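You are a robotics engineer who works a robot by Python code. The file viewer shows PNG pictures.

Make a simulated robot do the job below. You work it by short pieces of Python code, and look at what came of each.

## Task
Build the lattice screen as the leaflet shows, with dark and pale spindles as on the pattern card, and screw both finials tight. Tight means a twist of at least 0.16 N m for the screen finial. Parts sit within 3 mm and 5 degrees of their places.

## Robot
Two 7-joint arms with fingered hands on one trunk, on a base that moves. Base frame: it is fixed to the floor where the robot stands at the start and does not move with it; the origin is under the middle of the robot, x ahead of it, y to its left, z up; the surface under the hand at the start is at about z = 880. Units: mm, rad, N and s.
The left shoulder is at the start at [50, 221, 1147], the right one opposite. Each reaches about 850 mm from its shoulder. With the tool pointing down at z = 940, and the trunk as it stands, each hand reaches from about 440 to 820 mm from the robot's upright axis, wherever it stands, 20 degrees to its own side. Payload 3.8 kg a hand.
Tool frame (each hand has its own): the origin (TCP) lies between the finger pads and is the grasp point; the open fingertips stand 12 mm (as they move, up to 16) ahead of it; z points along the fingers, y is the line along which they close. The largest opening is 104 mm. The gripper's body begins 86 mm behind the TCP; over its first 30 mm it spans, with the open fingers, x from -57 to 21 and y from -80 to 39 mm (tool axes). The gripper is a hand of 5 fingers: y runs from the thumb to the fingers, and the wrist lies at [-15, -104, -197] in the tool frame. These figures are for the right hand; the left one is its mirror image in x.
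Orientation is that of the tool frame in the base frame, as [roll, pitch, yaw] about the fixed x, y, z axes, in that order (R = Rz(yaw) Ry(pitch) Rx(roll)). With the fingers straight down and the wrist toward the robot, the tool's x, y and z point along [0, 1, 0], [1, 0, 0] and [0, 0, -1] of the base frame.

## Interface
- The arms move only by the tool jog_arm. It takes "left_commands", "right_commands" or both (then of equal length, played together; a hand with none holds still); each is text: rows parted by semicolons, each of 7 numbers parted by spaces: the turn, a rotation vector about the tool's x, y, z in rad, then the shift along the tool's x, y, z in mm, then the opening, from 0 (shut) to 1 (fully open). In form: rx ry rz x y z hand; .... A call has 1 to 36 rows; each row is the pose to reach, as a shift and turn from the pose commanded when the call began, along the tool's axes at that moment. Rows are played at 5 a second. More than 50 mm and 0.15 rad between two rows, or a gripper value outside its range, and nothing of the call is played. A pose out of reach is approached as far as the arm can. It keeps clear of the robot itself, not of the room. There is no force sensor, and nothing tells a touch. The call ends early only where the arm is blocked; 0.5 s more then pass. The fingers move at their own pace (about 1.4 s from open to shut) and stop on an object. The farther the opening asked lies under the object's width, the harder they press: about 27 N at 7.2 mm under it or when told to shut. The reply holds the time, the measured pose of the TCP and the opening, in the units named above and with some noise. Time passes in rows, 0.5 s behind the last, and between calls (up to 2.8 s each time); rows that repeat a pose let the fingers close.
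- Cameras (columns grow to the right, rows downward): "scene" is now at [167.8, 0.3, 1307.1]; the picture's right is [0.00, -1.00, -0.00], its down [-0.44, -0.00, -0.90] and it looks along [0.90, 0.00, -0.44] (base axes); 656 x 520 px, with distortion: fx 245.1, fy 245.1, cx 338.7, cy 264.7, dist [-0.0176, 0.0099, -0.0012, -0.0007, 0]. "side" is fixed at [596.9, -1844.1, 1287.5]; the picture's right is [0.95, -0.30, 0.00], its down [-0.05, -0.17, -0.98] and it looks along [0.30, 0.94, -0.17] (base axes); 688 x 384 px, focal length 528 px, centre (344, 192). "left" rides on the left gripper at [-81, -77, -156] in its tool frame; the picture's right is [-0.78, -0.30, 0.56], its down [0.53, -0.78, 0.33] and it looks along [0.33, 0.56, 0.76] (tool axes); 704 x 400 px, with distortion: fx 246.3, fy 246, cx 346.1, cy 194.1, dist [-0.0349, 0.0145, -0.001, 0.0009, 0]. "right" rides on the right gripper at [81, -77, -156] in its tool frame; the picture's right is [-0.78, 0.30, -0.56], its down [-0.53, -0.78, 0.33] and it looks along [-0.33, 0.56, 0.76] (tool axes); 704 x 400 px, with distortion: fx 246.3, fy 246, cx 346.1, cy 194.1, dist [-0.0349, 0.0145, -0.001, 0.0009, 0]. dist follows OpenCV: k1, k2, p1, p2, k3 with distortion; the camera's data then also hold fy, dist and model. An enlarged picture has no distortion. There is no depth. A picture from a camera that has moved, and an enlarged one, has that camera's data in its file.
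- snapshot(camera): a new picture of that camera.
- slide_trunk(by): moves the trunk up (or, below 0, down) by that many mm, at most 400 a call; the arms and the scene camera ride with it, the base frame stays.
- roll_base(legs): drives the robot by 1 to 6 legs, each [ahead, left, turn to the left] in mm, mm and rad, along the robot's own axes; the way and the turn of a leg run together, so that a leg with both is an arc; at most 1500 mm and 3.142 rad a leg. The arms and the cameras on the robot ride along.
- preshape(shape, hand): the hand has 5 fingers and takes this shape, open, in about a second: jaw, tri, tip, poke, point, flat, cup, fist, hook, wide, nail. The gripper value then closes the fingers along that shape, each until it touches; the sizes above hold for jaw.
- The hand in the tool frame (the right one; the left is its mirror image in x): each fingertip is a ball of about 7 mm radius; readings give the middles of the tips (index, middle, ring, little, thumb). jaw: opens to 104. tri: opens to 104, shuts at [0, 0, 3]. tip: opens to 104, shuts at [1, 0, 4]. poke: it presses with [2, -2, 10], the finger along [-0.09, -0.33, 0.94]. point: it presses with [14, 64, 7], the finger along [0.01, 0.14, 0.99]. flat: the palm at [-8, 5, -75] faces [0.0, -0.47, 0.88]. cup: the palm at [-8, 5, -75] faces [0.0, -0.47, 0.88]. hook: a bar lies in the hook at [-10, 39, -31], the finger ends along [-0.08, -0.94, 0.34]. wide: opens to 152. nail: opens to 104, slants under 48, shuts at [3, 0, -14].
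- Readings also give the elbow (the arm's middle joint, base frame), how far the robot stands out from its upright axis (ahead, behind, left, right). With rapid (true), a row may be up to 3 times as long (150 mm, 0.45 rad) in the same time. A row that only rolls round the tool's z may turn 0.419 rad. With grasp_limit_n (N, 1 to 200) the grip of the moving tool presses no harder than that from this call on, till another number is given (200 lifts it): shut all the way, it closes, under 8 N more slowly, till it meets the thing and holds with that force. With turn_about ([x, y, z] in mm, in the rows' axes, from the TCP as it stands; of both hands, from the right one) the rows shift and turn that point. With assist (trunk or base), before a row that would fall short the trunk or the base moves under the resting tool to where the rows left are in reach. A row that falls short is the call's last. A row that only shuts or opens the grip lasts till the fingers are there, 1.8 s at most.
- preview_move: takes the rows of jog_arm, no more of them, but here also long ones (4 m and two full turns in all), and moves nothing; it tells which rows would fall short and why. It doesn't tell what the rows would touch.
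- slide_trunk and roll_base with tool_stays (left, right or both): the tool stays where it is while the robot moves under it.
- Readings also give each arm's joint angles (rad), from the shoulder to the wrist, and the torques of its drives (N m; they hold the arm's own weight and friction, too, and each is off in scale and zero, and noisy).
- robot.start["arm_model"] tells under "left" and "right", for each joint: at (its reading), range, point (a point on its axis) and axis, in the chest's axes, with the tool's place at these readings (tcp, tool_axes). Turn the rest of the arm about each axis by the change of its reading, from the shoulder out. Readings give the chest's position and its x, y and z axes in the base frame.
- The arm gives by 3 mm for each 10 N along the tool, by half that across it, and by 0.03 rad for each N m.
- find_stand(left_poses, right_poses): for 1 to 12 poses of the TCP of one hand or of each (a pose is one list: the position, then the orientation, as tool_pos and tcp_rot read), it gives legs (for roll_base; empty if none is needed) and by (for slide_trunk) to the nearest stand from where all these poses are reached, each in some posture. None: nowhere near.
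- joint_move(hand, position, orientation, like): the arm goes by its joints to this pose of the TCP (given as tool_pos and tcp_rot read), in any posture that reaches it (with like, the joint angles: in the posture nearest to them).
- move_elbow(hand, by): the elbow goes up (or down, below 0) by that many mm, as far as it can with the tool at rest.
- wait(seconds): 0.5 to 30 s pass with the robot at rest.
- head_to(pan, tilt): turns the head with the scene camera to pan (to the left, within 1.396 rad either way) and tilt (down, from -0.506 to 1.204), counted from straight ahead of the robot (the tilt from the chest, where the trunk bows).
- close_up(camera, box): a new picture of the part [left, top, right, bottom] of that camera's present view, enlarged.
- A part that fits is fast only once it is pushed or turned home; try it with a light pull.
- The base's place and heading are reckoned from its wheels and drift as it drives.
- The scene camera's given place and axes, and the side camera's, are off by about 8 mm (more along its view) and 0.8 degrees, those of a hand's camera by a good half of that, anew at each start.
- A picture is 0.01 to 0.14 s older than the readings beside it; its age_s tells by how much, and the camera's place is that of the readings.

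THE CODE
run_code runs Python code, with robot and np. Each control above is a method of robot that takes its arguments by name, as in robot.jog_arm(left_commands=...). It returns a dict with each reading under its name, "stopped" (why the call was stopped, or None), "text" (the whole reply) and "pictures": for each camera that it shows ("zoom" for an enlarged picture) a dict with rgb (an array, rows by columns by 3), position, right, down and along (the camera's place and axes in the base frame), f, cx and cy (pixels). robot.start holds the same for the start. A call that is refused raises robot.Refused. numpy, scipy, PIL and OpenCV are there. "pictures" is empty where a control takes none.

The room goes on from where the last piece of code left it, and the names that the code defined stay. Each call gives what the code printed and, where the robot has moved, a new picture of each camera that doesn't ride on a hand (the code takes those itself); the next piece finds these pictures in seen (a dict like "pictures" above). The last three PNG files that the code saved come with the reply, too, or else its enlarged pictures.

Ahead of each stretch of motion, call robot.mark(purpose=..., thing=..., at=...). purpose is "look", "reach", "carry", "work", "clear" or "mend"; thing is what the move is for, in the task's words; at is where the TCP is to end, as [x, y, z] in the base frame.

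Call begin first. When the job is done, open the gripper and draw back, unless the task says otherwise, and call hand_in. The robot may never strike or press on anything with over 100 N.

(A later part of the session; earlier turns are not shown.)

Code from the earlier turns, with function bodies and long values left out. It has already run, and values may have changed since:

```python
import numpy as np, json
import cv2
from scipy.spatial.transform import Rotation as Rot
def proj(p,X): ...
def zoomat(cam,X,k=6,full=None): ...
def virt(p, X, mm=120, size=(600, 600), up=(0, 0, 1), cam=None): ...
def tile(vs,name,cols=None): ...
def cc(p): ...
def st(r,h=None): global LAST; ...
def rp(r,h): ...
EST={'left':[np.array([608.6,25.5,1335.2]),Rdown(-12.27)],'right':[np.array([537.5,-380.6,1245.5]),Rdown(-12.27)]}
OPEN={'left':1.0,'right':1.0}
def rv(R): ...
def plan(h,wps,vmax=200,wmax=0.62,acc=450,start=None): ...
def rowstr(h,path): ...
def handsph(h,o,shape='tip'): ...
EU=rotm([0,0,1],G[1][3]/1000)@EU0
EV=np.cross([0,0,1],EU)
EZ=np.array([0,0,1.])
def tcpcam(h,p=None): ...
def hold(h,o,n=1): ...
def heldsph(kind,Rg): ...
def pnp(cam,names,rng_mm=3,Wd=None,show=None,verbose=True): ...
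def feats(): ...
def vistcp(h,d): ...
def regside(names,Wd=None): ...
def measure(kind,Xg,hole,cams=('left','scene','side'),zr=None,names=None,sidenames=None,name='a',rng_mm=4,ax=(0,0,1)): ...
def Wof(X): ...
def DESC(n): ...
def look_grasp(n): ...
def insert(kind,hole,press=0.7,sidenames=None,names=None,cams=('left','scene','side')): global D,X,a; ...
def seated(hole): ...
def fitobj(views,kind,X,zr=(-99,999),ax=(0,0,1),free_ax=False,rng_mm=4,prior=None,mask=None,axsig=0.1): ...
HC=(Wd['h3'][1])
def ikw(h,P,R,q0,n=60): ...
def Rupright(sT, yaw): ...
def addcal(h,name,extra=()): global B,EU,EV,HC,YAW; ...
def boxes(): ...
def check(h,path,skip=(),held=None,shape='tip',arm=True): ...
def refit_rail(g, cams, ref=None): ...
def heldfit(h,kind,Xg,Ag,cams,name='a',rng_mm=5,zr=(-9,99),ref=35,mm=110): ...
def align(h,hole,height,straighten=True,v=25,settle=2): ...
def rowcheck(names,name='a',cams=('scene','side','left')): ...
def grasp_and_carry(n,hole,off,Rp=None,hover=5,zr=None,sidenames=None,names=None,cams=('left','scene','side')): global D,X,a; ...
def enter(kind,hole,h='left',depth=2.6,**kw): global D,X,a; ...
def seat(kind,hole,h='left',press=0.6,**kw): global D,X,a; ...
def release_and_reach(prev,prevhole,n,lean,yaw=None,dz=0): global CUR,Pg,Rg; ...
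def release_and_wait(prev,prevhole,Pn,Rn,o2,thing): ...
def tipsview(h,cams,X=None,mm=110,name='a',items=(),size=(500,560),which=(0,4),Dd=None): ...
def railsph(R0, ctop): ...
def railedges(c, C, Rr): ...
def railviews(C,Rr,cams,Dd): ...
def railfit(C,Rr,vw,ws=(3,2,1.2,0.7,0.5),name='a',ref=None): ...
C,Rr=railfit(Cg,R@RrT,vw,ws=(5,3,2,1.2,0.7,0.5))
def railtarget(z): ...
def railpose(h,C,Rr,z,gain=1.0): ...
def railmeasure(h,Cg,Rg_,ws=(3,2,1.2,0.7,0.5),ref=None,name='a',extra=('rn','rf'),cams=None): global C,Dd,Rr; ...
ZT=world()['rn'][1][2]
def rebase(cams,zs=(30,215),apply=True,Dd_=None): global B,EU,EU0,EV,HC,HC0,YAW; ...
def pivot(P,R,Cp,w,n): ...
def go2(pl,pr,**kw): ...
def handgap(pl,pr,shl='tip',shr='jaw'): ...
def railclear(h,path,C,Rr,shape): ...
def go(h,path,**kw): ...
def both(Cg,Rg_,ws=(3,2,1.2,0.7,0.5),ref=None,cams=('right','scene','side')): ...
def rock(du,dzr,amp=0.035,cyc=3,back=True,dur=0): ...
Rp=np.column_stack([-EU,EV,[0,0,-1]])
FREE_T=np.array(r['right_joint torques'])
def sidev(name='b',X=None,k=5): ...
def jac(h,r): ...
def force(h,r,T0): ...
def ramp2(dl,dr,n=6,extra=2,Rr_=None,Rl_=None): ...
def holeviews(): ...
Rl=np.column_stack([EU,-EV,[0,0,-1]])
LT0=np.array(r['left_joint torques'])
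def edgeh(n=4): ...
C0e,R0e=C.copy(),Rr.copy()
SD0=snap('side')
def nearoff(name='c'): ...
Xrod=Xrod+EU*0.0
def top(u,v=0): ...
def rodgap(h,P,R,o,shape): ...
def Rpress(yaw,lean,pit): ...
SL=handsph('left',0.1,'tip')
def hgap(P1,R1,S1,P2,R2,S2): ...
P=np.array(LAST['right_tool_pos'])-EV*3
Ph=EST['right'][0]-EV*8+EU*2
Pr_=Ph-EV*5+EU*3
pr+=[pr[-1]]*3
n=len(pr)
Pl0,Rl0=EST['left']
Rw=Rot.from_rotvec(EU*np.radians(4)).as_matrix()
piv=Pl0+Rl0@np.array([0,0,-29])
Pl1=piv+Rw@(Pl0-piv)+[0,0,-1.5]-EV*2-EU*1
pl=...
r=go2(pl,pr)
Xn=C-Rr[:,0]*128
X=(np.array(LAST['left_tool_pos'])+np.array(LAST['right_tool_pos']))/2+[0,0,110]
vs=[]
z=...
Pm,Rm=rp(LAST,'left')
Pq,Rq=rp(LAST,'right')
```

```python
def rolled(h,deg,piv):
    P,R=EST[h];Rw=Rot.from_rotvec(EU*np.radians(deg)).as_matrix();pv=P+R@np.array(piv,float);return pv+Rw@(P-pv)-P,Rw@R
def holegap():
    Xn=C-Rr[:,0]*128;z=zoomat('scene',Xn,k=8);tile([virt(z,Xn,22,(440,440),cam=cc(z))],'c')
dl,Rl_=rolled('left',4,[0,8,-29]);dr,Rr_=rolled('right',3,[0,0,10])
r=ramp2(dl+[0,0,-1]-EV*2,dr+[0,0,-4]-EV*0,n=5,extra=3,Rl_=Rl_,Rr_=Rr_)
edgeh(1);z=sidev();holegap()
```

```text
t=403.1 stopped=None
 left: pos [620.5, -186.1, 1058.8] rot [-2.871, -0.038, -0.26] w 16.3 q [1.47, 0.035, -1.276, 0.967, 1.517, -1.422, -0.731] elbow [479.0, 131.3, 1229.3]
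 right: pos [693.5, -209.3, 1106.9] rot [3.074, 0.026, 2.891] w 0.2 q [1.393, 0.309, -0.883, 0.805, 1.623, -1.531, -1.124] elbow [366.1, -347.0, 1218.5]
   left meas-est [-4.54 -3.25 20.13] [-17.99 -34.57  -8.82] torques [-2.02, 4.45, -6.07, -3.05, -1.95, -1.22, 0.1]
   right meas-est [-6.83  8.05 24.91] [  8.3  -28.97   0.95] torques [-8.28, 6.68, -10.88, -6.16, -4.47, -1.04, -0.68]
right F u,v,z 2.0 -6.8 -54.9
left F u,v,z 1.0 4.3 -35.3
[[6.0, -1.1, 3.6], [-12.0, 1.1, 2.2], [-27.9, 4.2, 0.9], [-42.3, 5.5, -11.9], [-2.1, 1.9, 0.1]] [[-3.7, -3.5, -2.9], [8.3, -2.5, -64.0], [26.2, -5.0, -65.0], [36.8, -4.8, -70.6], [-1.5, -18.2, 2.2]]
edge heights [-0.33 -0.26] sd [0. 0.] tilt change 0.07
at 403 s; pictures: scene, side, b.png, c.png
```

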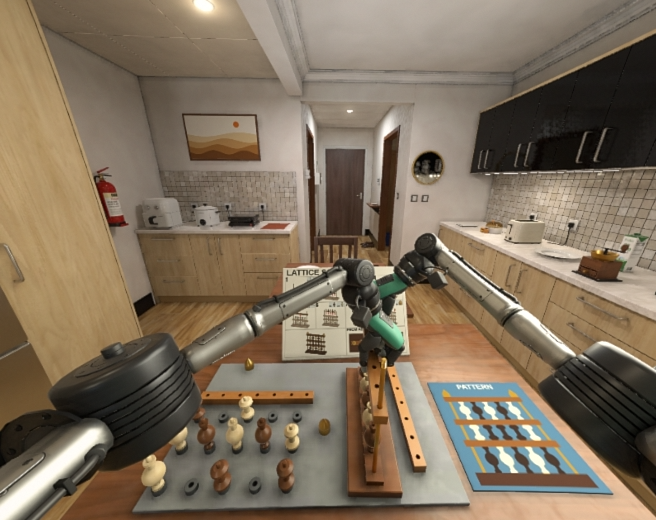

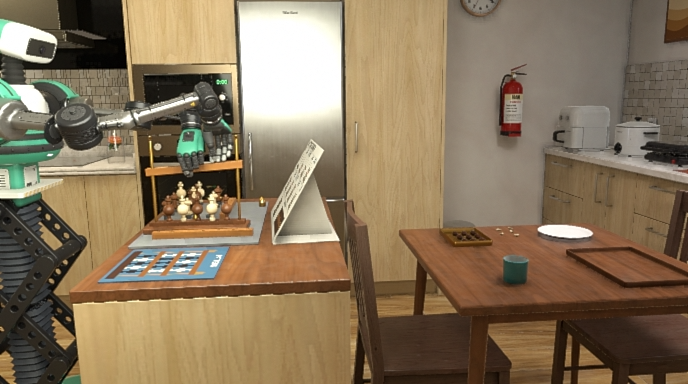

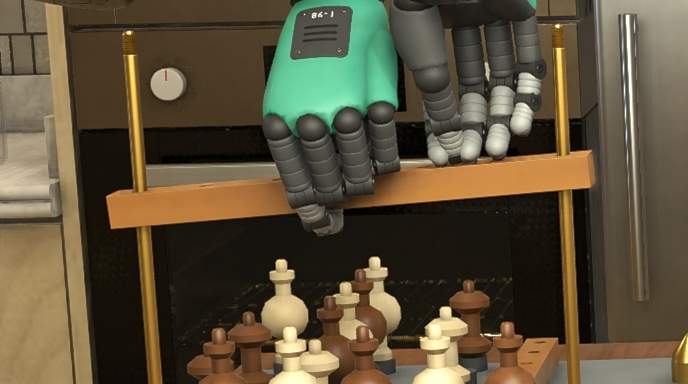

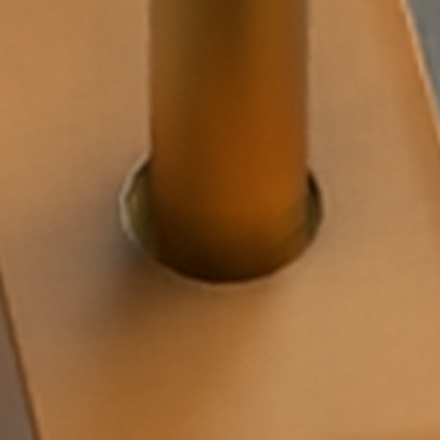

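```python
r=robot.wait(seconds=4);st(r);force('right',r,FREE_T);force('left',r,LT0)
edgeh(1);holegap()
```

```text
t=407.1 stopped=None
 left: pos [620.5, -186.1, 1058.8] rot [-2.871, -0.038, -0.26] w 16.3 q [1.47, 0.035, -1.276, 0.967, 1.517, -1.422, -0.731] elbow [479.0, 131.3, 1229.3]
 right: pos [693.5, -209.3, 1106.9] rot [3.074, 0.026, 2.891] w 0.2 q [1.393, 0.309, -0.883, 0.806, 1.623, -1.531, -1.124] elbow [368.0, -345.4, 1218.4]
right F u,v,z 2.0 -6.8 -54.4
left F u,v,z 1.2 4.0 -35.1
edge heights [-0.32 -0.26] sd [0. 0.] tilt change 0.062
at 407 s; pictures: scene, side, c.png
```

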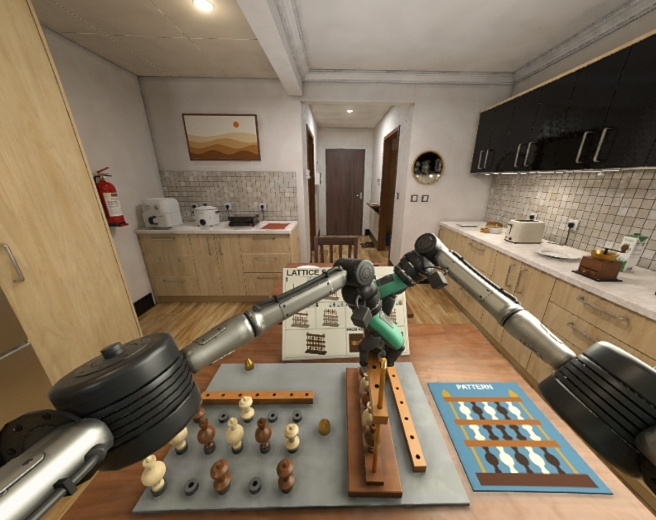

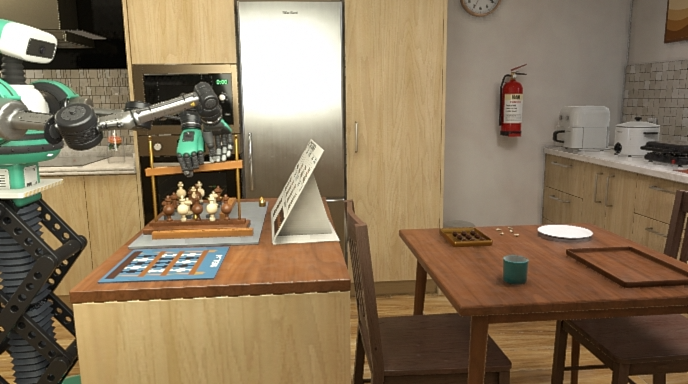

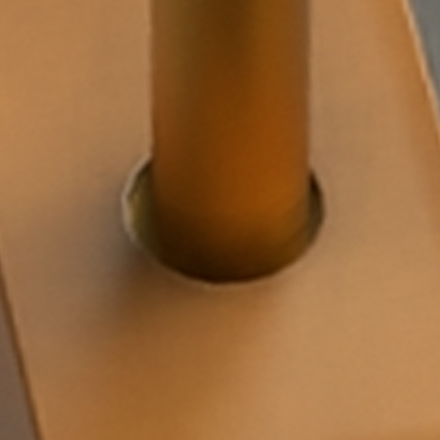

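```python
def ushift():
    out=[]
    Xe=C0e+R0e[:,0]*(-144.5)+R0e[:,1]*(-12)+[0,0,-10]
    z=zoomat('side',Xe+EU*8+[0,0,-8],k=8,full=SD0);cam=cc(z)
    v=virt(z,Xe,14,(100,140),cam=cam);g=v['rgb'][...,0].astype(float).mean(0);lo=g[:15].mean();hi=g[-15:].mean();e=(50-((g-lo)/(hi-lo)).sum())/10
    Xr=C0e+R0e[:,0]*(-128)+[0,0,-34];v2=virt(z,Xr,14,(160,140),cam=cam);g=v2['rgb'][...,0].astype(float).mean(0);b=(g[:12].mean()+g[-12:].mean())/2;w=np.clip(g-b,0,None);c=((w*np.arange(160)).sum()/w.sum()-80)/10
    print('rail end',round(e,3),'rod',round(c,3),'rel',round(e-c,3));return v,v2
v,v2=ushift();ushift()
r=ramp2(-EU*9,-EU*9+[0,0,1],n=4,extra=3)
ushift();ushift();edgeh(1);holegap()
```

```text
rail end 1.049 rod 1.119 rel -0.07
rail end 1.051 rod 1.118 rel -0.068
t=408.6 stopped=None
 left: pos [619.6, -185.5, 1059.2] rot [-2.872, -0.03, -0.253] w 16.3 q [1.478, 0.054, -1.299, 1.002, 1.539, -1.415, -0.703] elbow [480.5, 137.2, 1235.3]
 right: pos [694.1, -210.5, 1105.8] rot [3.071, 0.029, 2.889] w 0.2 q [1.386, 0.347, -0.916, 0.874, 1.658, -1.508, -1.093] elbow [360.6, -358.3, 1217.7]
   left meas-est [ 3.28 -4.88 20.53] [-16.84 -26.64  -1.8 ] torques [-3.8, 0.85, -7.01, -0.49, 0.06, -3.44, 0.36]
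   right meas-est [ 2.48  4.61 22.81] [ 10.43 -32.63  -0.98] torques [-10.13, 4.22, -12.3, -4.48, -3.57, -3.4, -0.36]
right F u,v,z -8.4 -5.6 -55.8
left F u,v,z -11.7 5.1 -34.4
[[6.0, -1.1, 3.6], [-12.0, 1.1, 2.2], [-27.9, 4.2, 0.9], [-42.3, 5.5, -11.9], [-2.1, 1.9, 0.1]] [[-3.7, -3.5, -2.9], [8.3, -2.5, -64.0], [26.2, -5.0, -65.0], [36.8, -4.8, -70.6], [-1.5, -18.2, 2.2]]
rail end 0.752 rod 0.845 rel -0.093
rail end 0.754 rod 0.84 rel -0.086
edge heights [-0.29 -0.22] sd [0. 0.] tilt change 0.075
at 409 s; pictures: scene, side, c.png
```

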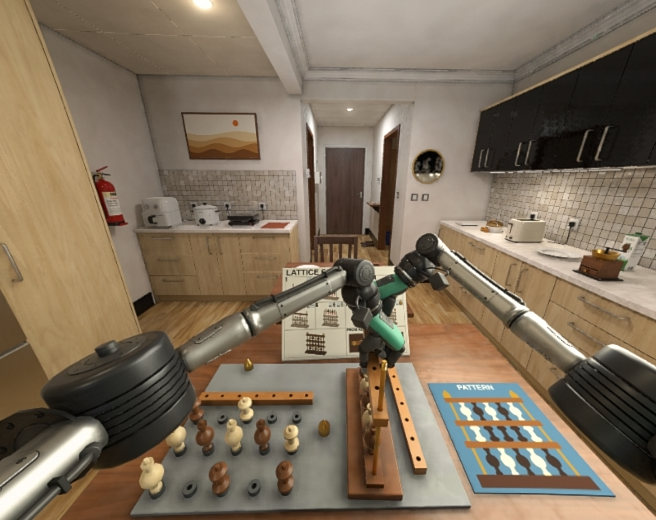

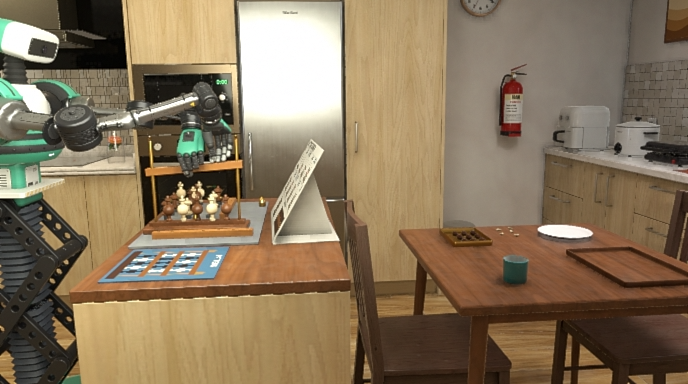

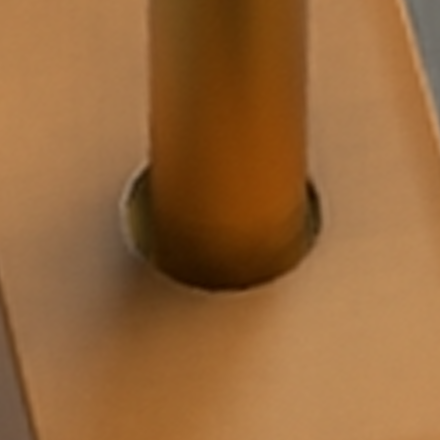

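```python
def xpos(X,kind,hgt=12):
    z=zoomat('side',X,k=8,full=SD0);v=virt(z,X,hgt,(160,hgt*10),cam=cc(z));g=v['rgb'][...,0].astype(float).mean(0)
    return g,v
def prof_all():
    pts={'near top':HC+EU*-128+[0,0,235],'near mid':HC+EU*-128+[0,0,125],'near low':HC+EU*-128+[0,0,25],'far top':HC+EU*128+[0,0,235],'far mid':HC+EU*128+[0,0,140],'far low':HC+EU*128+[0,0,25],'plate':HC+EU*-155-EV*50+[0,0,-21],'railend':C0e+R0e[:,0]*(-144.5)+R0e[:,1]*(-12)+[0,0,-10]}
    return {k:xpos(X,0)[0] for k,X in pts.items()}
def cmp(a,b):
    out={}
    for k in a:
        x=np.arange(160.);f=lambda s:np.interp(x[20:140]+s,x,b[k]);best=min(np.arange(-15,15,0.05),key=lambda s:np.std(f(s)/f(s).mean()-a[k][20:140]/a[k][20:140].mean()));out[k]=round(float(best)/10,3)
    print(out)
PA_=prof_all()
Pl_=np.array(LAST['left_tool_pos']);Pl_=C0e+EU*(-22)+EV*0.5;Pl_[2]=1068
Pr_=np.array(LAST['right_tool_pos'])+EV*6+EU*2;Pr_[2]=1122
n=7
def lin(h,P,R,os):
    P0_,R0_=EST[h];w=rv(R@R0_.T);return [(P0_+(P-P0_)*(i+1)/len(os),Rot.from_rotvec(w*(i+1)/len(os)).as_matrix()@R0_,o) for i,o in enumerate(os)]
pl=lin('left',Pl_,Rl,[0,0,0,0,0.15,0.33,0.33]);pr=lin('right',Pr_,Rp,[0]*7)
r=go2(pl+[pl[-1]]*2,pr);force('right',r,FREE_T);force('left',r,LT0)
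PB_=prof_all();cmp(PA_,PB_);edgeh(1);holegap()
```

```text
t=411.6 stopped=None
 left: pos [621.4, -181.9, 1070.5] rot [3.137, -0.008, -0.241] w 36.3 q [1.365, 0.222, -1.159, 1.185, 1.63, -1.302, -0.74] elbow [483.9, 188.9, 1202.6]
 right: pos [700.7, -207.0, 1114.9] rot [-3.14, 0.003, 2.889] w 0.2 q [1.449, 0.29, -0.942, 0.796, 1.616, -1.56, -1.073] elbow [371.8, -339.9, 1235.0]
   left meas-est [ 7.67 -0.26  2.5 ] [-6.4  -6.64 10.33] torques [12.61, -2.12, 3.51, 2.32, 0.07, 0.41, -0.05]
   right meas-est [ 3.17 -1.81 -7.1 ] [-2.29 -2.51 -1.25] torques [23.84, -0.51, 6.64, 5.13, 0.59, 0.39, -0.14]
right F u,v,z -0.9 0.2 0.1
left F u,v,z -1.1 -4.7 -5.8
{'near top': 0.15, 'near mid': 0.19, 'near low': 0.2, 'far top': 0.17, 'far mid': 0.2, 'far low': 0.2, 'plate': 0.25, 'railend': 0.24}
edge heights [-0.09 -0.03] sd [0. 0.] tilt change 0.064
at 419 s; pictures: scene, side, c.png
```

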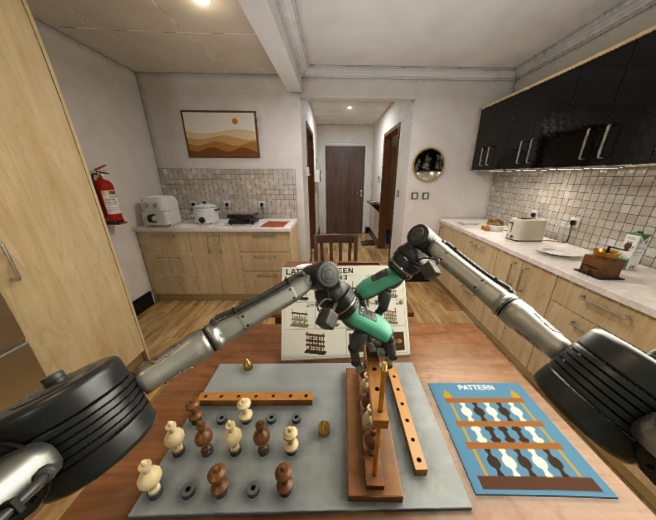

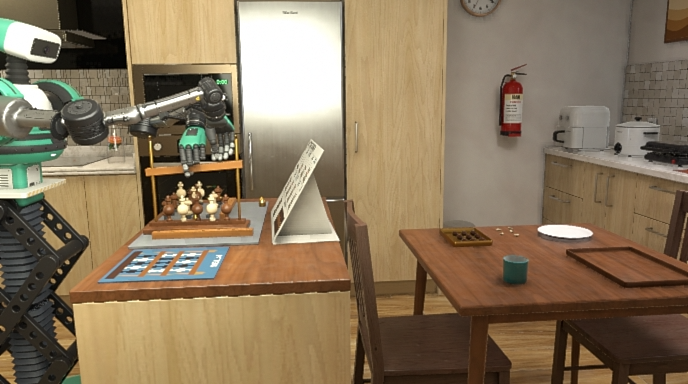

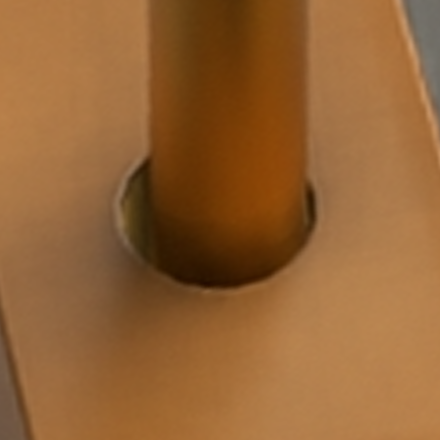

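```python
Cb=C.copy();q0=np.array(LAST['right_joint angles']);ql=np.array(LAST['left_joint angles'])
SR=handsph('right',0,'jaw').copy()
# index of the jaw shape: tip at x=+6
SR[0:6,0]=np.linspace(6,9,6);SR[6:10,0]=np.linspace(9,12.5,4);SR[6:10,3]=[9,9,9,10];SR[0:6,1]-=np.linspace(4,0,6)
def rodgapS(S,P,R):
    q=S[:,:3]@R.T+P;d=np.hypot(np.linalg.norm((q-Xrod)[:,:2],axis=1),np.maximum(q[:,2]-ZT,0))-S[:,3]-4;return round(float(d.min()),1),int(d.argmin())
def RLeft(lean,pit,yaw=0): return Rot.from_rotvec(EZ*np.radians(yaw)).as_matrix()@Rot.from_rotvec(EV*np.radians(pit)).as_matrix()@Rot.from_rotvec(-EU*np.radians(lean)).as_matrix()@Rl
RL_=RLeft(6,-4)
for ul in (45,52,58):
    PL_=top(ul+11)-RL_@np.array([11,0,-29]);print('left',ul,ikw('left',PL_+[0,0,-28],RL_,ql)[:3],rodgapS(SL,PL_,RL_),rodgapS(SL,PL_+[0,0,-28],RL_))
PL_=top(52+11)-RL_@np.array([11,0,-29])
for yaw in (15,20,25,30):
  for lean in (18,24,30):
    for pit in (4,8):
        R=Rpress(yaw,lean,pit);P=top(139.5,1)+[0,0,6.5]-R@np.array([6,3,3.5])
        q,e,m,el=ikw('right',P+[0,0,-26],R,q0,80)
        print(yaw,lean,pit,'rod',rodgapS(SR[3:],P,R),rodgapS(SR[3:],P+[0,0,-26],R),'hands',round(hgap(PL_,RL_,SL,P,R,SR),1),'ik',e,m,q[3].round(2))
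```

```text
left 45 (array([ 1.34,  0.05, -1.05,  0.77,  1.63, -1.25, -1.08]), 0.0, 0.45) (26.6, 55) (26.6, 55)
left 52 (array([ 1.36,  0.01, -1.04,  0.69,  1.63, -1.26, -1.13]), 0.0, 0.41) (19.6, 55) (19.6, 55)
left 58 (array([ 1.38, -0.03, -1.03,  0.61,  1.63, -1.27, -1.17]), 0.0, 0.38) (13.7, 55) (13.7, 55)
15 18 4 rod (0.6, 5) (-2.8, 6) hands 20.1 ik 20.8 0.41 0.44
15 18 8 rod (5.3, 5) (3.5, 6) hands 22.4 ik 31.7 0.35 0.39
15 24 4 rod (-0.6, 4) (-1.3, 5) hands 20.4 ik 14.6 0.33 0.37
15 24 8 rod (3.7, 4) (3.7, 4) hands 21.7 ik 26.0 0.38 0.42
15 30 4 rod (-1.3, 4) (-1.3, 4) hands 19.6 ik 11.3 0.35 0.38
15 30 8 rod (2.5, 0) (2.5, 0) hands 20.8 ik 21.8 0.4 0.44
20 18 4 rod (0.7, 5) (-3.3, 6) hands 16.5 ik 0.0 0.2 0.24
20 18 8 rod (5.2, 5) (3.1, 6) hands 18.8 ik 14.8 0.34 0.38
20 24 4 rod (-0.6, 5) (-1.9, 5) hands 16.7 ik 0.0 0.42 0.46
20 24 8 rod (3.6, 4) (3.4, 5) hands 18.5 ik 4.4 0.22 0.26
20 30 4 rod (-1.8, 4) (-1.8, 4) hands 15.8 ik 0.0 0.5 0.54
20 30 8 rod (2.6, 0) (2.6, 0) hands 17.3 ik 0.0 0.29 0.32
25 18 4 rod (0.7, 5) (-3.8, 6) hands 12.8 ik 0.0 0.59 0.62
25 18 8 rod (4.9, 7) (2.6, 6) hands 15.1 ik 0.0 0.4 0.43
25 24 4 rod (-1.2, 5) (-2.5, 5) hands 12.7 ik 0.0 0.67 0.71
25 24 8 rod (3.5, 4) (2.9, 5) hands 14.8 ik 0.0 0.55 0.59
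25 30 4 rod (-2.3, 4) (-2.3, 4) hands 11.8 ik 0.0 0.68 0.77
25 30 8 rod (2.1, 4) (2.1, 4) hands 13.3 ik 0.0 0.64 0.68
30 18 4 rod (0.8, 5) (-4.2, 6) hands 9.0 ik 0.0 0.71 0.8
30 18 8 rod (4.2, 7) (2.1, 6) hands 11.4 ik 0.0 0.65 0.69
30 24 4 rod (-1.7, 5) (-3.1, 5) hands 8.4 ik 0.0 0.73 0.88
30 24 8 rod (3.2, 5) (2.3, 5) hands 10.7 ik 0.0 0.7 0.79
30 30 4 rod (-2.9, 4) (-2.9, 4) hands 7.7 ik 0.0 0.73 0.93
30 30 8 rod (1.6, 4) (1.6, 4) hands 9.2 ik 0.0 0.7 0.86
at 419 s; pictures: none, as the robot has not moved
```

```python
both(C,Rr,ref=HC[2]+70);Cb=C.copy();Xrod=Cb+Rr[:,0]*128.0+EU*0.5
RS=Rpress(25,22,8);PS=top(139.5,0)+[0,0,6.5]-RS@np.array([6,3,3.5])
OFFR=np.array([-1.0,0.8,-1.5])   # vision minus commanded, right
PSh=PS+[0,0,6]+EU*2.5-OFFR
P0_=EST['right'][0]
R1=Rpress(14,18,2)
wps=[dict(P=top(70,-42)+[0,0,24],R=Rpress(8,12,0),r=20,v=110),dict(P=top(146,-48)+[0,0,22],R=RS,r=20,v=110),dict(P=PSh,R=RS,v=50)]
pr=plan('right',wps);pr+=[pr[-1]]*2
print([rodgapS(SR,p,R)[0] for p,R,o in pr])
RL_=RLeft(6,-4);PL_=top(54+11,0)-RL_@np.array([11,0,-29])+[0,0,4.5]-EV*2
pl=plan('left',[dict(P=PL_,R=RL_,o=0.36,v=80)]);pl=hold('left',OPEN['left'],len(pr)-len(pl)-2)+pl
print([round(hgap(a[0],a[1],handsph('left',a[2],'tip'),b[0],b[1],SR)) for a,b in zip(pl+[pl[-1]]*2,pr)])
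print(robot.preview_move(left_commands=rowstr('left',pl+[pl[-1]]*2),right_commands=rowstr('right',pr))['text'][:500])
```

```text
pnp right 8 noise [-0.38 -1.13  0.86  0.27 -0.12 -0.82] med 0.06 bad []
  pnp scene 24 noise [ 0.02  0.09 -0.51 -0.05 -0.19 -0.07] med 0.11 bad []
  rail 738 / 1091 near hole-rod [ 1.56 -1.38 75.27] far [ 0.92 -1.35 93.3 ] roll deg 0.23
  vis-est [ 1.55 -1.88 -9.26] top centre in tool [66.62  2.99 18.84] rail x in tool [-99.76  -0.07  -6.9 ]
   left tips in rail [array([-18.36, -23.66, -27.01]), array([-18.88,  26.35, -26.23])]
   right tips in rail [array([62.09, -2.16, 11.69]), array([95.64,  1.27, 11.35]), array([110.89,   2.64,  23.12]), array([70.38, -0.24, 14.21])]
[7.4, 3.7, 1.1, 6.0, 12.8, 15.2, 15.2, 16.2, 18.4, 20.8, 15.3, 9.5, 4.3, 3.2, 3.2, 3.2]
[11, 14, 18, 23, 33, 46, 60, 67, 68, 66, 53, 38, 23, 16, 16, 16]
every row is in reach
left fingertips at the last pose, as now bent (base frame): [[688.0, -231.0, 1068.0], [701.0, -199.0, 1117.0], [716.0, -199.0, 1126.0], [728.0, -200.0, 1133.0], [700.0, -182.0, 1064.0]]
right fingertips at the last pose, as now bent (base frame): [[774.0, -227.0, 1110.0], [789.0, -235.0, 1109.0], [802.0, -247.0, 1110.0], [813.0, -259.0, 1120.0], [781.0, -231.0, 1113.0]]
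at 452 s; pictures: scene, side, a.png, b.png
```

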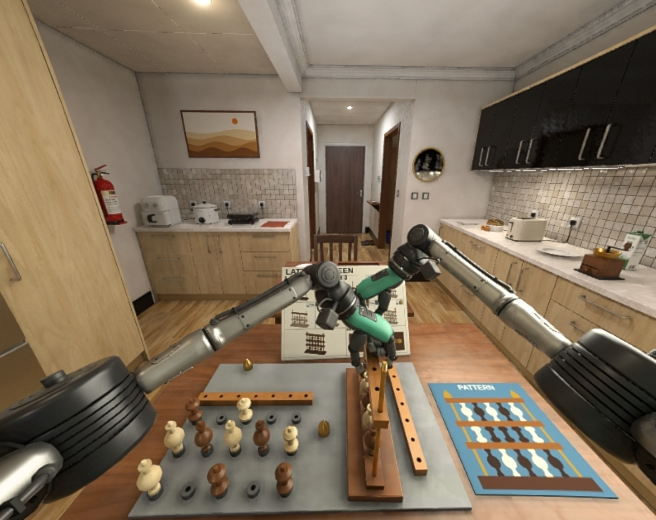

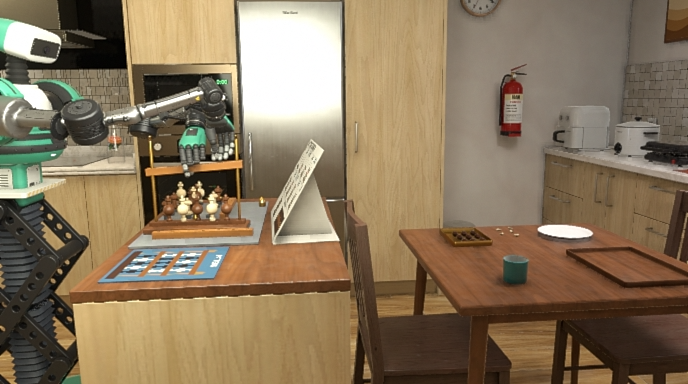

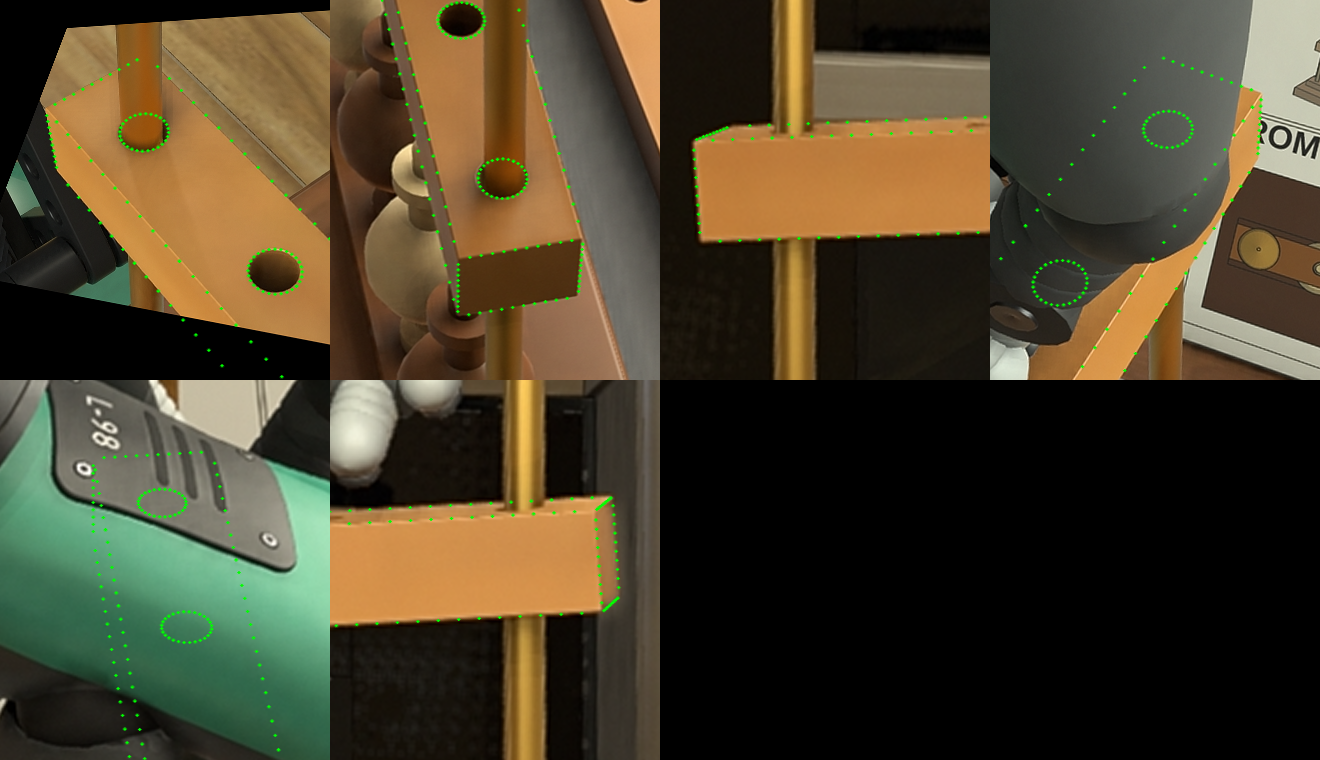

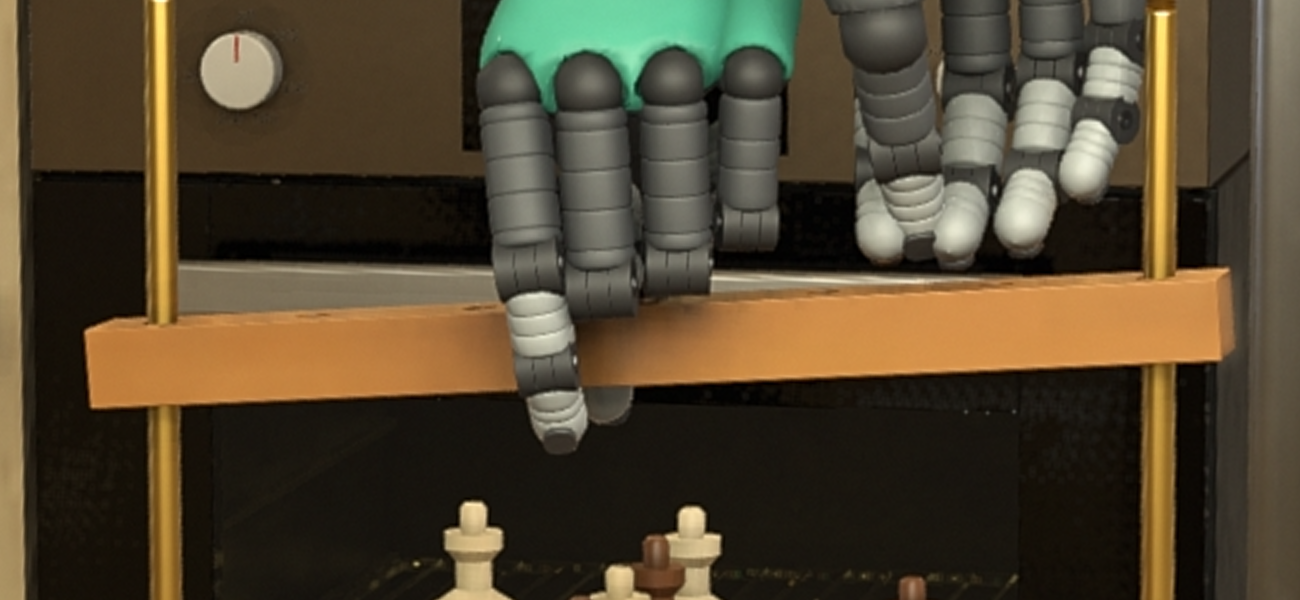

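```python
wps=[dict(P=top(60,-46)+[0,0,26],R=Rpress(10,12,0),r=15,v=110),dict(P=top(150,-50)+[0,0,22],R=RS,r=20,v=110),dict(P=PSh+EU*1,R=RS,v=45)]
pr=plan('right',wps);pr+=[pr[-1]]*2
print([rodgapS(SR,p,R)[0] for p,R,o in pr])
pl=plan('left',[dict(P=PL_,R=RL_,o=0.36,v=80)]);pl=hold('left',OPEN['left'],len(pr)-len(pl)-2)+pl
g=[round(hgap(a[0],a[1],handsph('left',a[2],'tip'),b[0],b[1],SR)) for a,b in zip(pl+[pl[-1]]*2,pr)];print(g)
assert min(g)>5 and min(rodgapS(SR,p,R)[0] for p,R,o in pr)>3
robot.mark(purpose='mend',thing='wedged first rail',at=[float(x) for x in PSh])
r=go2(pl,pr);LT0=np.array(r['left_joint torques']);FREE_T=np.array(r['right_joint torques']);print(r['right_fingertips'])
def stubview():
    X=top(136,0)+[0,0,10];vs=[]
    for cam in ('side','right','scene'):
        z=zoomat(cam,X,k={'side':8,'right':4,'scene':6}[cam],full=SD0 if cam=='side' else None);vs.append(virt(z,X,70,(440,520),cam=cc(z)))
    tile(vs,'c',cols=3)
stubview()
for h in('left','right'):
    P,R=tcpcam(h);T=np.array(LAST[h+'_fingertips']);print(h,[Rr.T@(P+R@t_-C) for t_ in T[[0,1,4]]])
```

```text
[8.5, 6.8, 7.0, 14.2, 18.2, 20.1, 19.2, 20.7, 19.0, 24.1, 21.8, 15.9, 10.3, 5.5, 4.2, 4.2, 4.2]
[10, 11, 12, 12, 20, 35, 51, 67, 75, 78, 69, 54, 39, 24, 17, 17, 17]
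t=457.0 stopped=None
 left: pos [692.4, -206.3, 1074.6] rot [3.035, -0.072, -0.248] w 37.4 q [1.431, -0.003, -1.063, 0.642, 1.679, -1.288, -1.117] elbow [472.8, 123.3, 1224.2]
 right: pos [780.9, -233.4, 1111.1] rot [2.76, -0.14, 2.453] w 0.2 q [1.422, 0.211, -0.716, 0.431, 1.688, -1.248, -1.037] elbow [378.1, -323.4, 1228.9]
   left meas-est [4.23 0.14 1.25] [-2.35 -1.66  3.21] torques [16.49, -0.67, 3.48, 2.45, 0.0, 0.66, -0.11]
   right meas-est [ 4.19 -2.4  -7.8 ] [-1.58  1.79 -0.58] torques [25.25, -0.33, 4.82, 6.39, 0.8, 0.35, -0.25]
[[5.6, 0.8, 2.9], [-11.4, 3.2, 3.8], [-27.9, 4.2, 0.9], [-42.3, 5.5, -11.9], [-2.5, 2.7, -0.2]]
left [array([ 60.01, -29.25, -27.32]), array([68.85,  5.66, 20.26]), array([ 59.79,  22.42, -31.37])]
right [array([147.98,  -4.76,   4.7 ]), array([164.09,  -9.65,   1.24]), array([156.1 ,  -7.84,   6.55])]
at 462 s; pictures: scene, side, c.png
```

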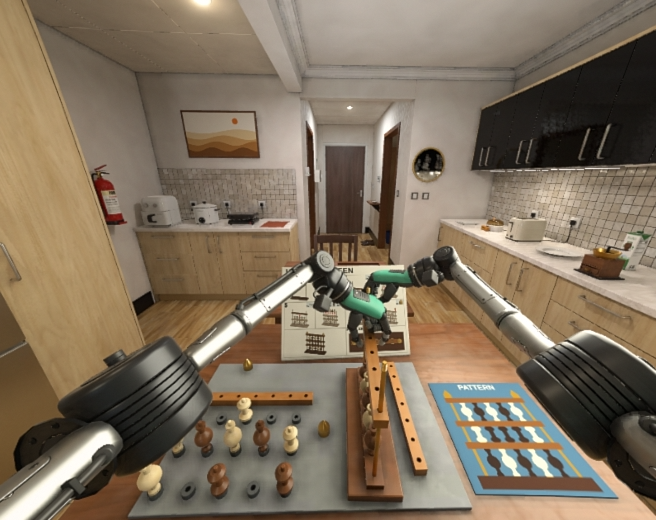

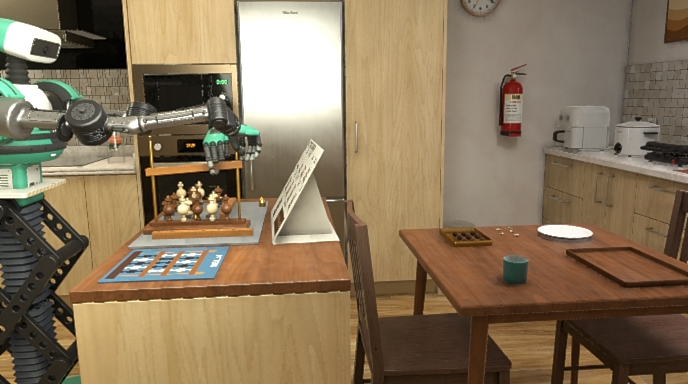

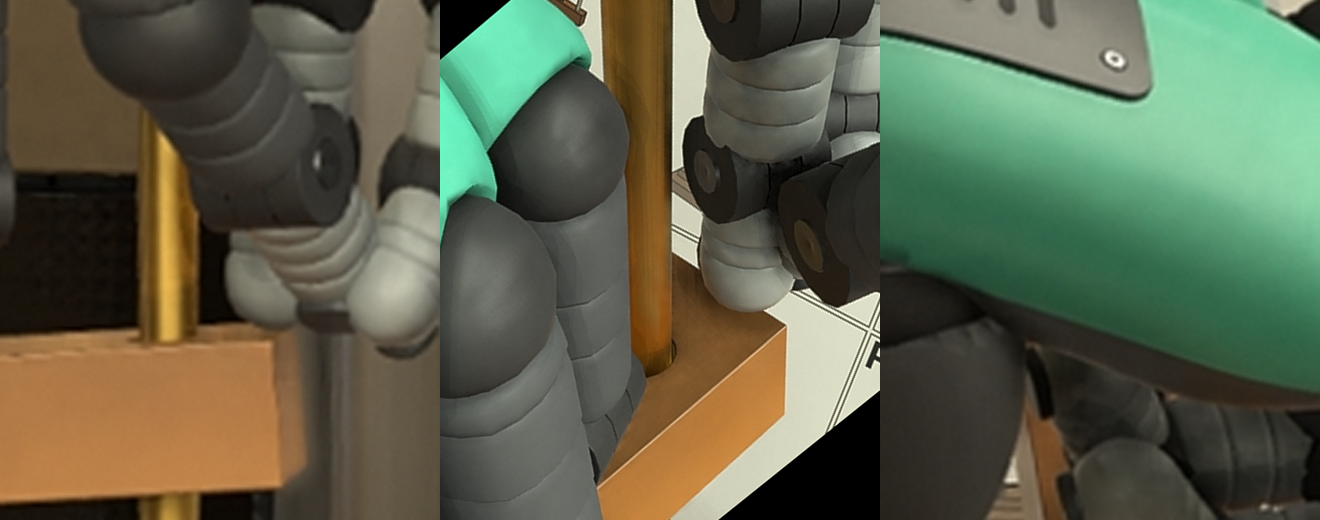

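```python
X=top(140,0)+[0,0,8];V_={}
zs=zoomat('side',X,k=8,full=SD0);zr=zoomat('right',X,k=4)
vs_=virt(zs,X,50,(600,600),cam=cc(zs));vr_=virt(zr,X,50,(600,600),cam=cc(zr))
ims=[]
for v in (vs_,vr_):
    im=v['rgb'].copy()
    for Y in (top(144.5,-12),top(144.5,12),top(128,0),top(128,0)+[0,0,20]):
        u_,v_=proj(v,Y);cv2.circle(im,(int(u_),int(v_)),3,(0,255,0),-1)
    ims.append(im)
tile(ims,'a');print([(X-v['position'])@np.c_[EU,EV,EZ] for v in (vs_,vr_)])
```

```text
[array([-235.97, 1614.01, -176.51]), array([  99.16,   91.54, -121.43])]
at 465 s; pictures: a.png
```

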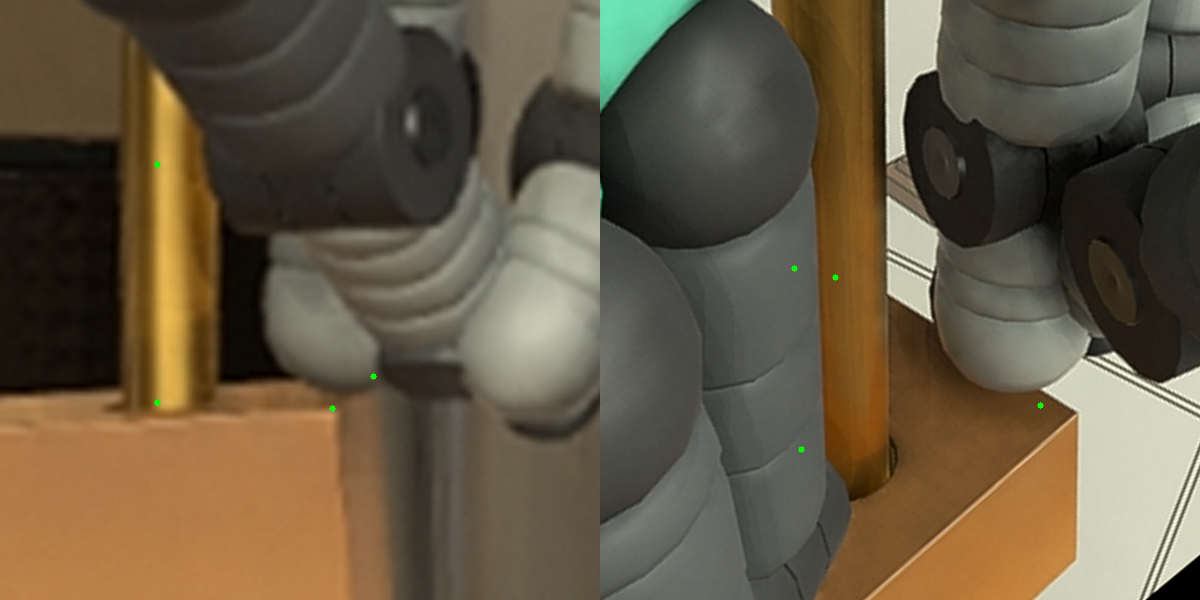

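```python
for h in('left','right'): EST[h][0]=np.array(LAST[h+'_tool_pos'])
Pr0=EST['right'][0].copy();Pr1=Pr0-EU*2.8+EV*2.3+[0,0,0.5];Pr2=Pr1+[0,0,-16]-EV*2
Pl0=EST['left'][0].copy();Pl1=Pl0+EV*2+[0,0,-3]-EU*1;Pl2=Pl1+[0,0,-15]+EV*2
pr=[(Pr1,RS,0.)]*3+[(Pr1+(Pr2-Pr1)*(i+1)/5,RS,0.) for i in range(5)]+[(Pr2,RS,0.)]*2
pl=[(Pl0+(Pl1-Pl0)*0.5,RL_,0.26),(Pl1,RL_,0.16),(Pl1,RL_,0.06),(Pl1,RL_,0.0)]+[(Pl1+(Pl2-Pl1)*(i+1)/4,RL_,0.) for i in range(4)]
r=go2(pl,pr);force('right',r,FREE_T);force('left',r,LT0);print(r['right_fingertips'],r['left_fingertips'])
def stubview():
    X=top(136,0)+[0,0,5];vs=[]
    for cam in ('side','right'):
        z=zoomat(cam,X,k={'side':6,'right':4}[cam],full=SD0 if cam=='side' else None);vs.append(virt(z,X,60,(600,600),cam=cc(z)))
    tile(vs,'c',cols=2)
stubview()
```

```text
t=469.7 stopped=None
 left: pos [693.0, -205.3, 1067.5] rot [3.022, -0.087, -0.246] w 18.4 q [1.408, 0.012, -1.054, 0.667, 1.674, -1.267, -1.127] elbow [476.0, 128.6, 1217.2]
 right: pos [775.7, -231.0, 1110.6] rot [2.742, -0.134, 2.451] w 0.2 q [1.372, 0.246, -0.705, 0.527, 1.688, -1.229, -1.007] elbow [370.1, -331.7, 1216.2]
   left meas-est [ 0.57 -3.12 10.9 ] [-18.6  -13.01   4.18] torques [2.53, 0.13, -3.93, -0.85, -1.83, -3.44, 0.18]
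   right meas-est [-2.56  1.41 15.  ] [  8.37 -14.18  -5.04] torques [7.68, 0.75, -2.77, 1.38, -1.62, -1.82, -0.4]
right F u,v,z -6.8 -0.9 -23.8
left F u,v,z -12.1 4.9 -20.3
[[6.2, 1.2, 2.4], [-11.4, 3.2, 3.8], [-27.9, 4.2, 0.9], [-42.3, 5.5, -11.9], [-2.5, 2.7, -0.2]] [[-3.9, 5.4, 0.4], [9.2, 0.4, -57.0], [25.1, -5.0, -65.5], [36.9, -5.5, -69.8], [-1.3, -12.6, 0.5]]
at 472 s; pictures: scene, side, c.png
```

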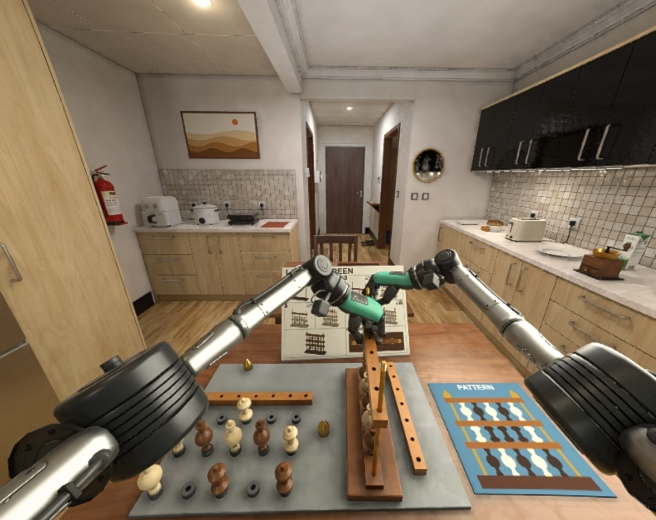

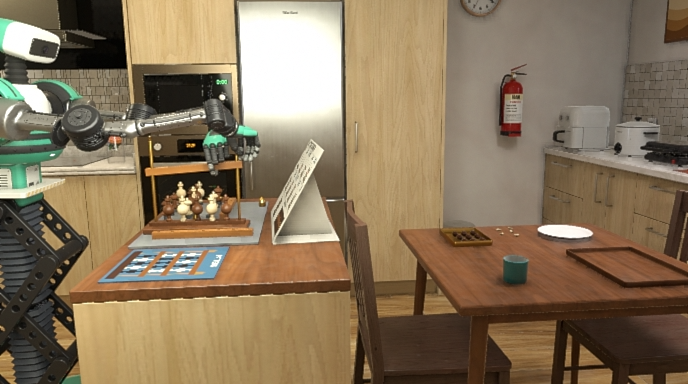

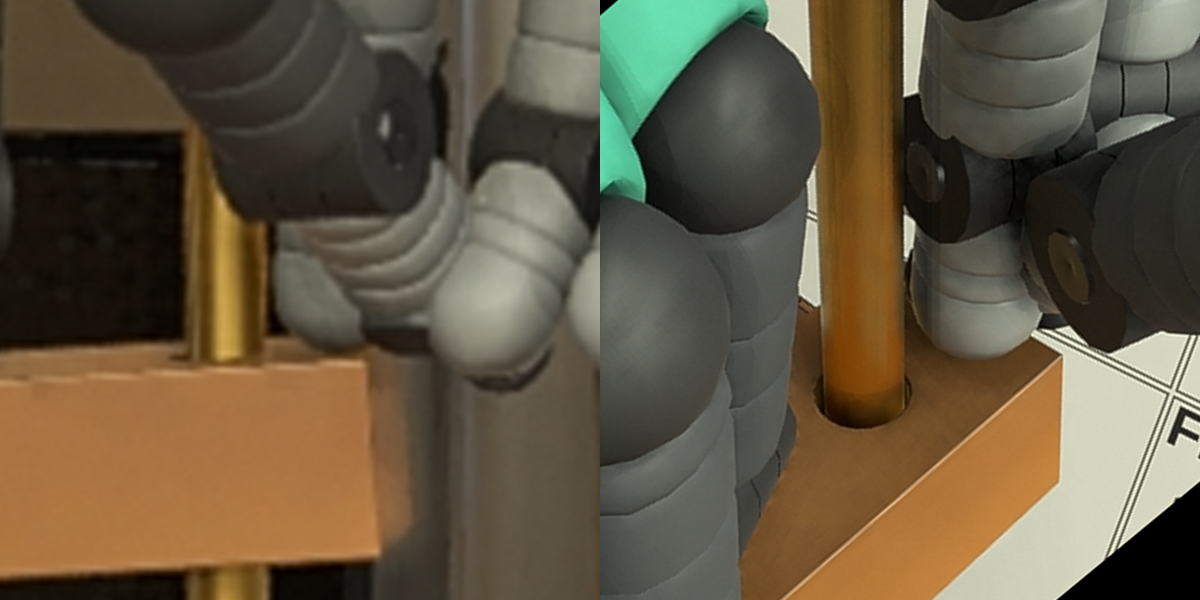

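```python
r=ramp2(EU*8+EV*2+[0,0,-13],EU*4-EV*1+[0,0,-15],n=11,extra=3)
stubview();z=sidev()
```

```text
t=477.1 stopped=None
 left: pos [693.8, -206.4, 1067.2] rot [3.014, -0.104, -0.255] w 17.9 q [1.417, -0.023, -1.042, 0.59, 1.677, -1.265, -1.189] elbow [473.2, 120.5, 1223.2]
 right: pos [775.3, -233.6, 1110.5] rot [2.725, -0.13, 2.453] w 0.2 q [1.417, 0.195, -0.686, 0.379, 1.702, -1.236, -1.098] elbow [376.4, -317.2, 1232.5]
   left meas-est [-6.87 -4.17 23.6 ] [-30.62 -27.39  -5.64] torques [-4.45, 4.18, -7.2, -5.7, -4.68, -1.97, -0.03]
   right meas-est [-6.59  0.78 29.9 ] [ 18.86 -27.96  -5.3 ] torques [-5.85, -1.73, -8.82, -3.36, -3.97, -2.22, -0.69]
right F u,v,z -5.0 3.9 -44.6
left F u,v,z -1.0 5.0 -35.6
[[7.7, 2.0, 3.9], [-9.1, 2.7, 3.1], [-27.9, 4.2, 0.9], [-42.3, 5.5, -11.9], [-2.0, 3.5, 0.3]] [[-2.8, 4.9, 0.2], [9.2, 1.0, -57.6], [26.8, -5.2, -66.3], [36.8, -5.1, -71.6], [-1.3, -12.8, 0.3]]
at 477 s; pictures: scene, side, c.png, b.png
```

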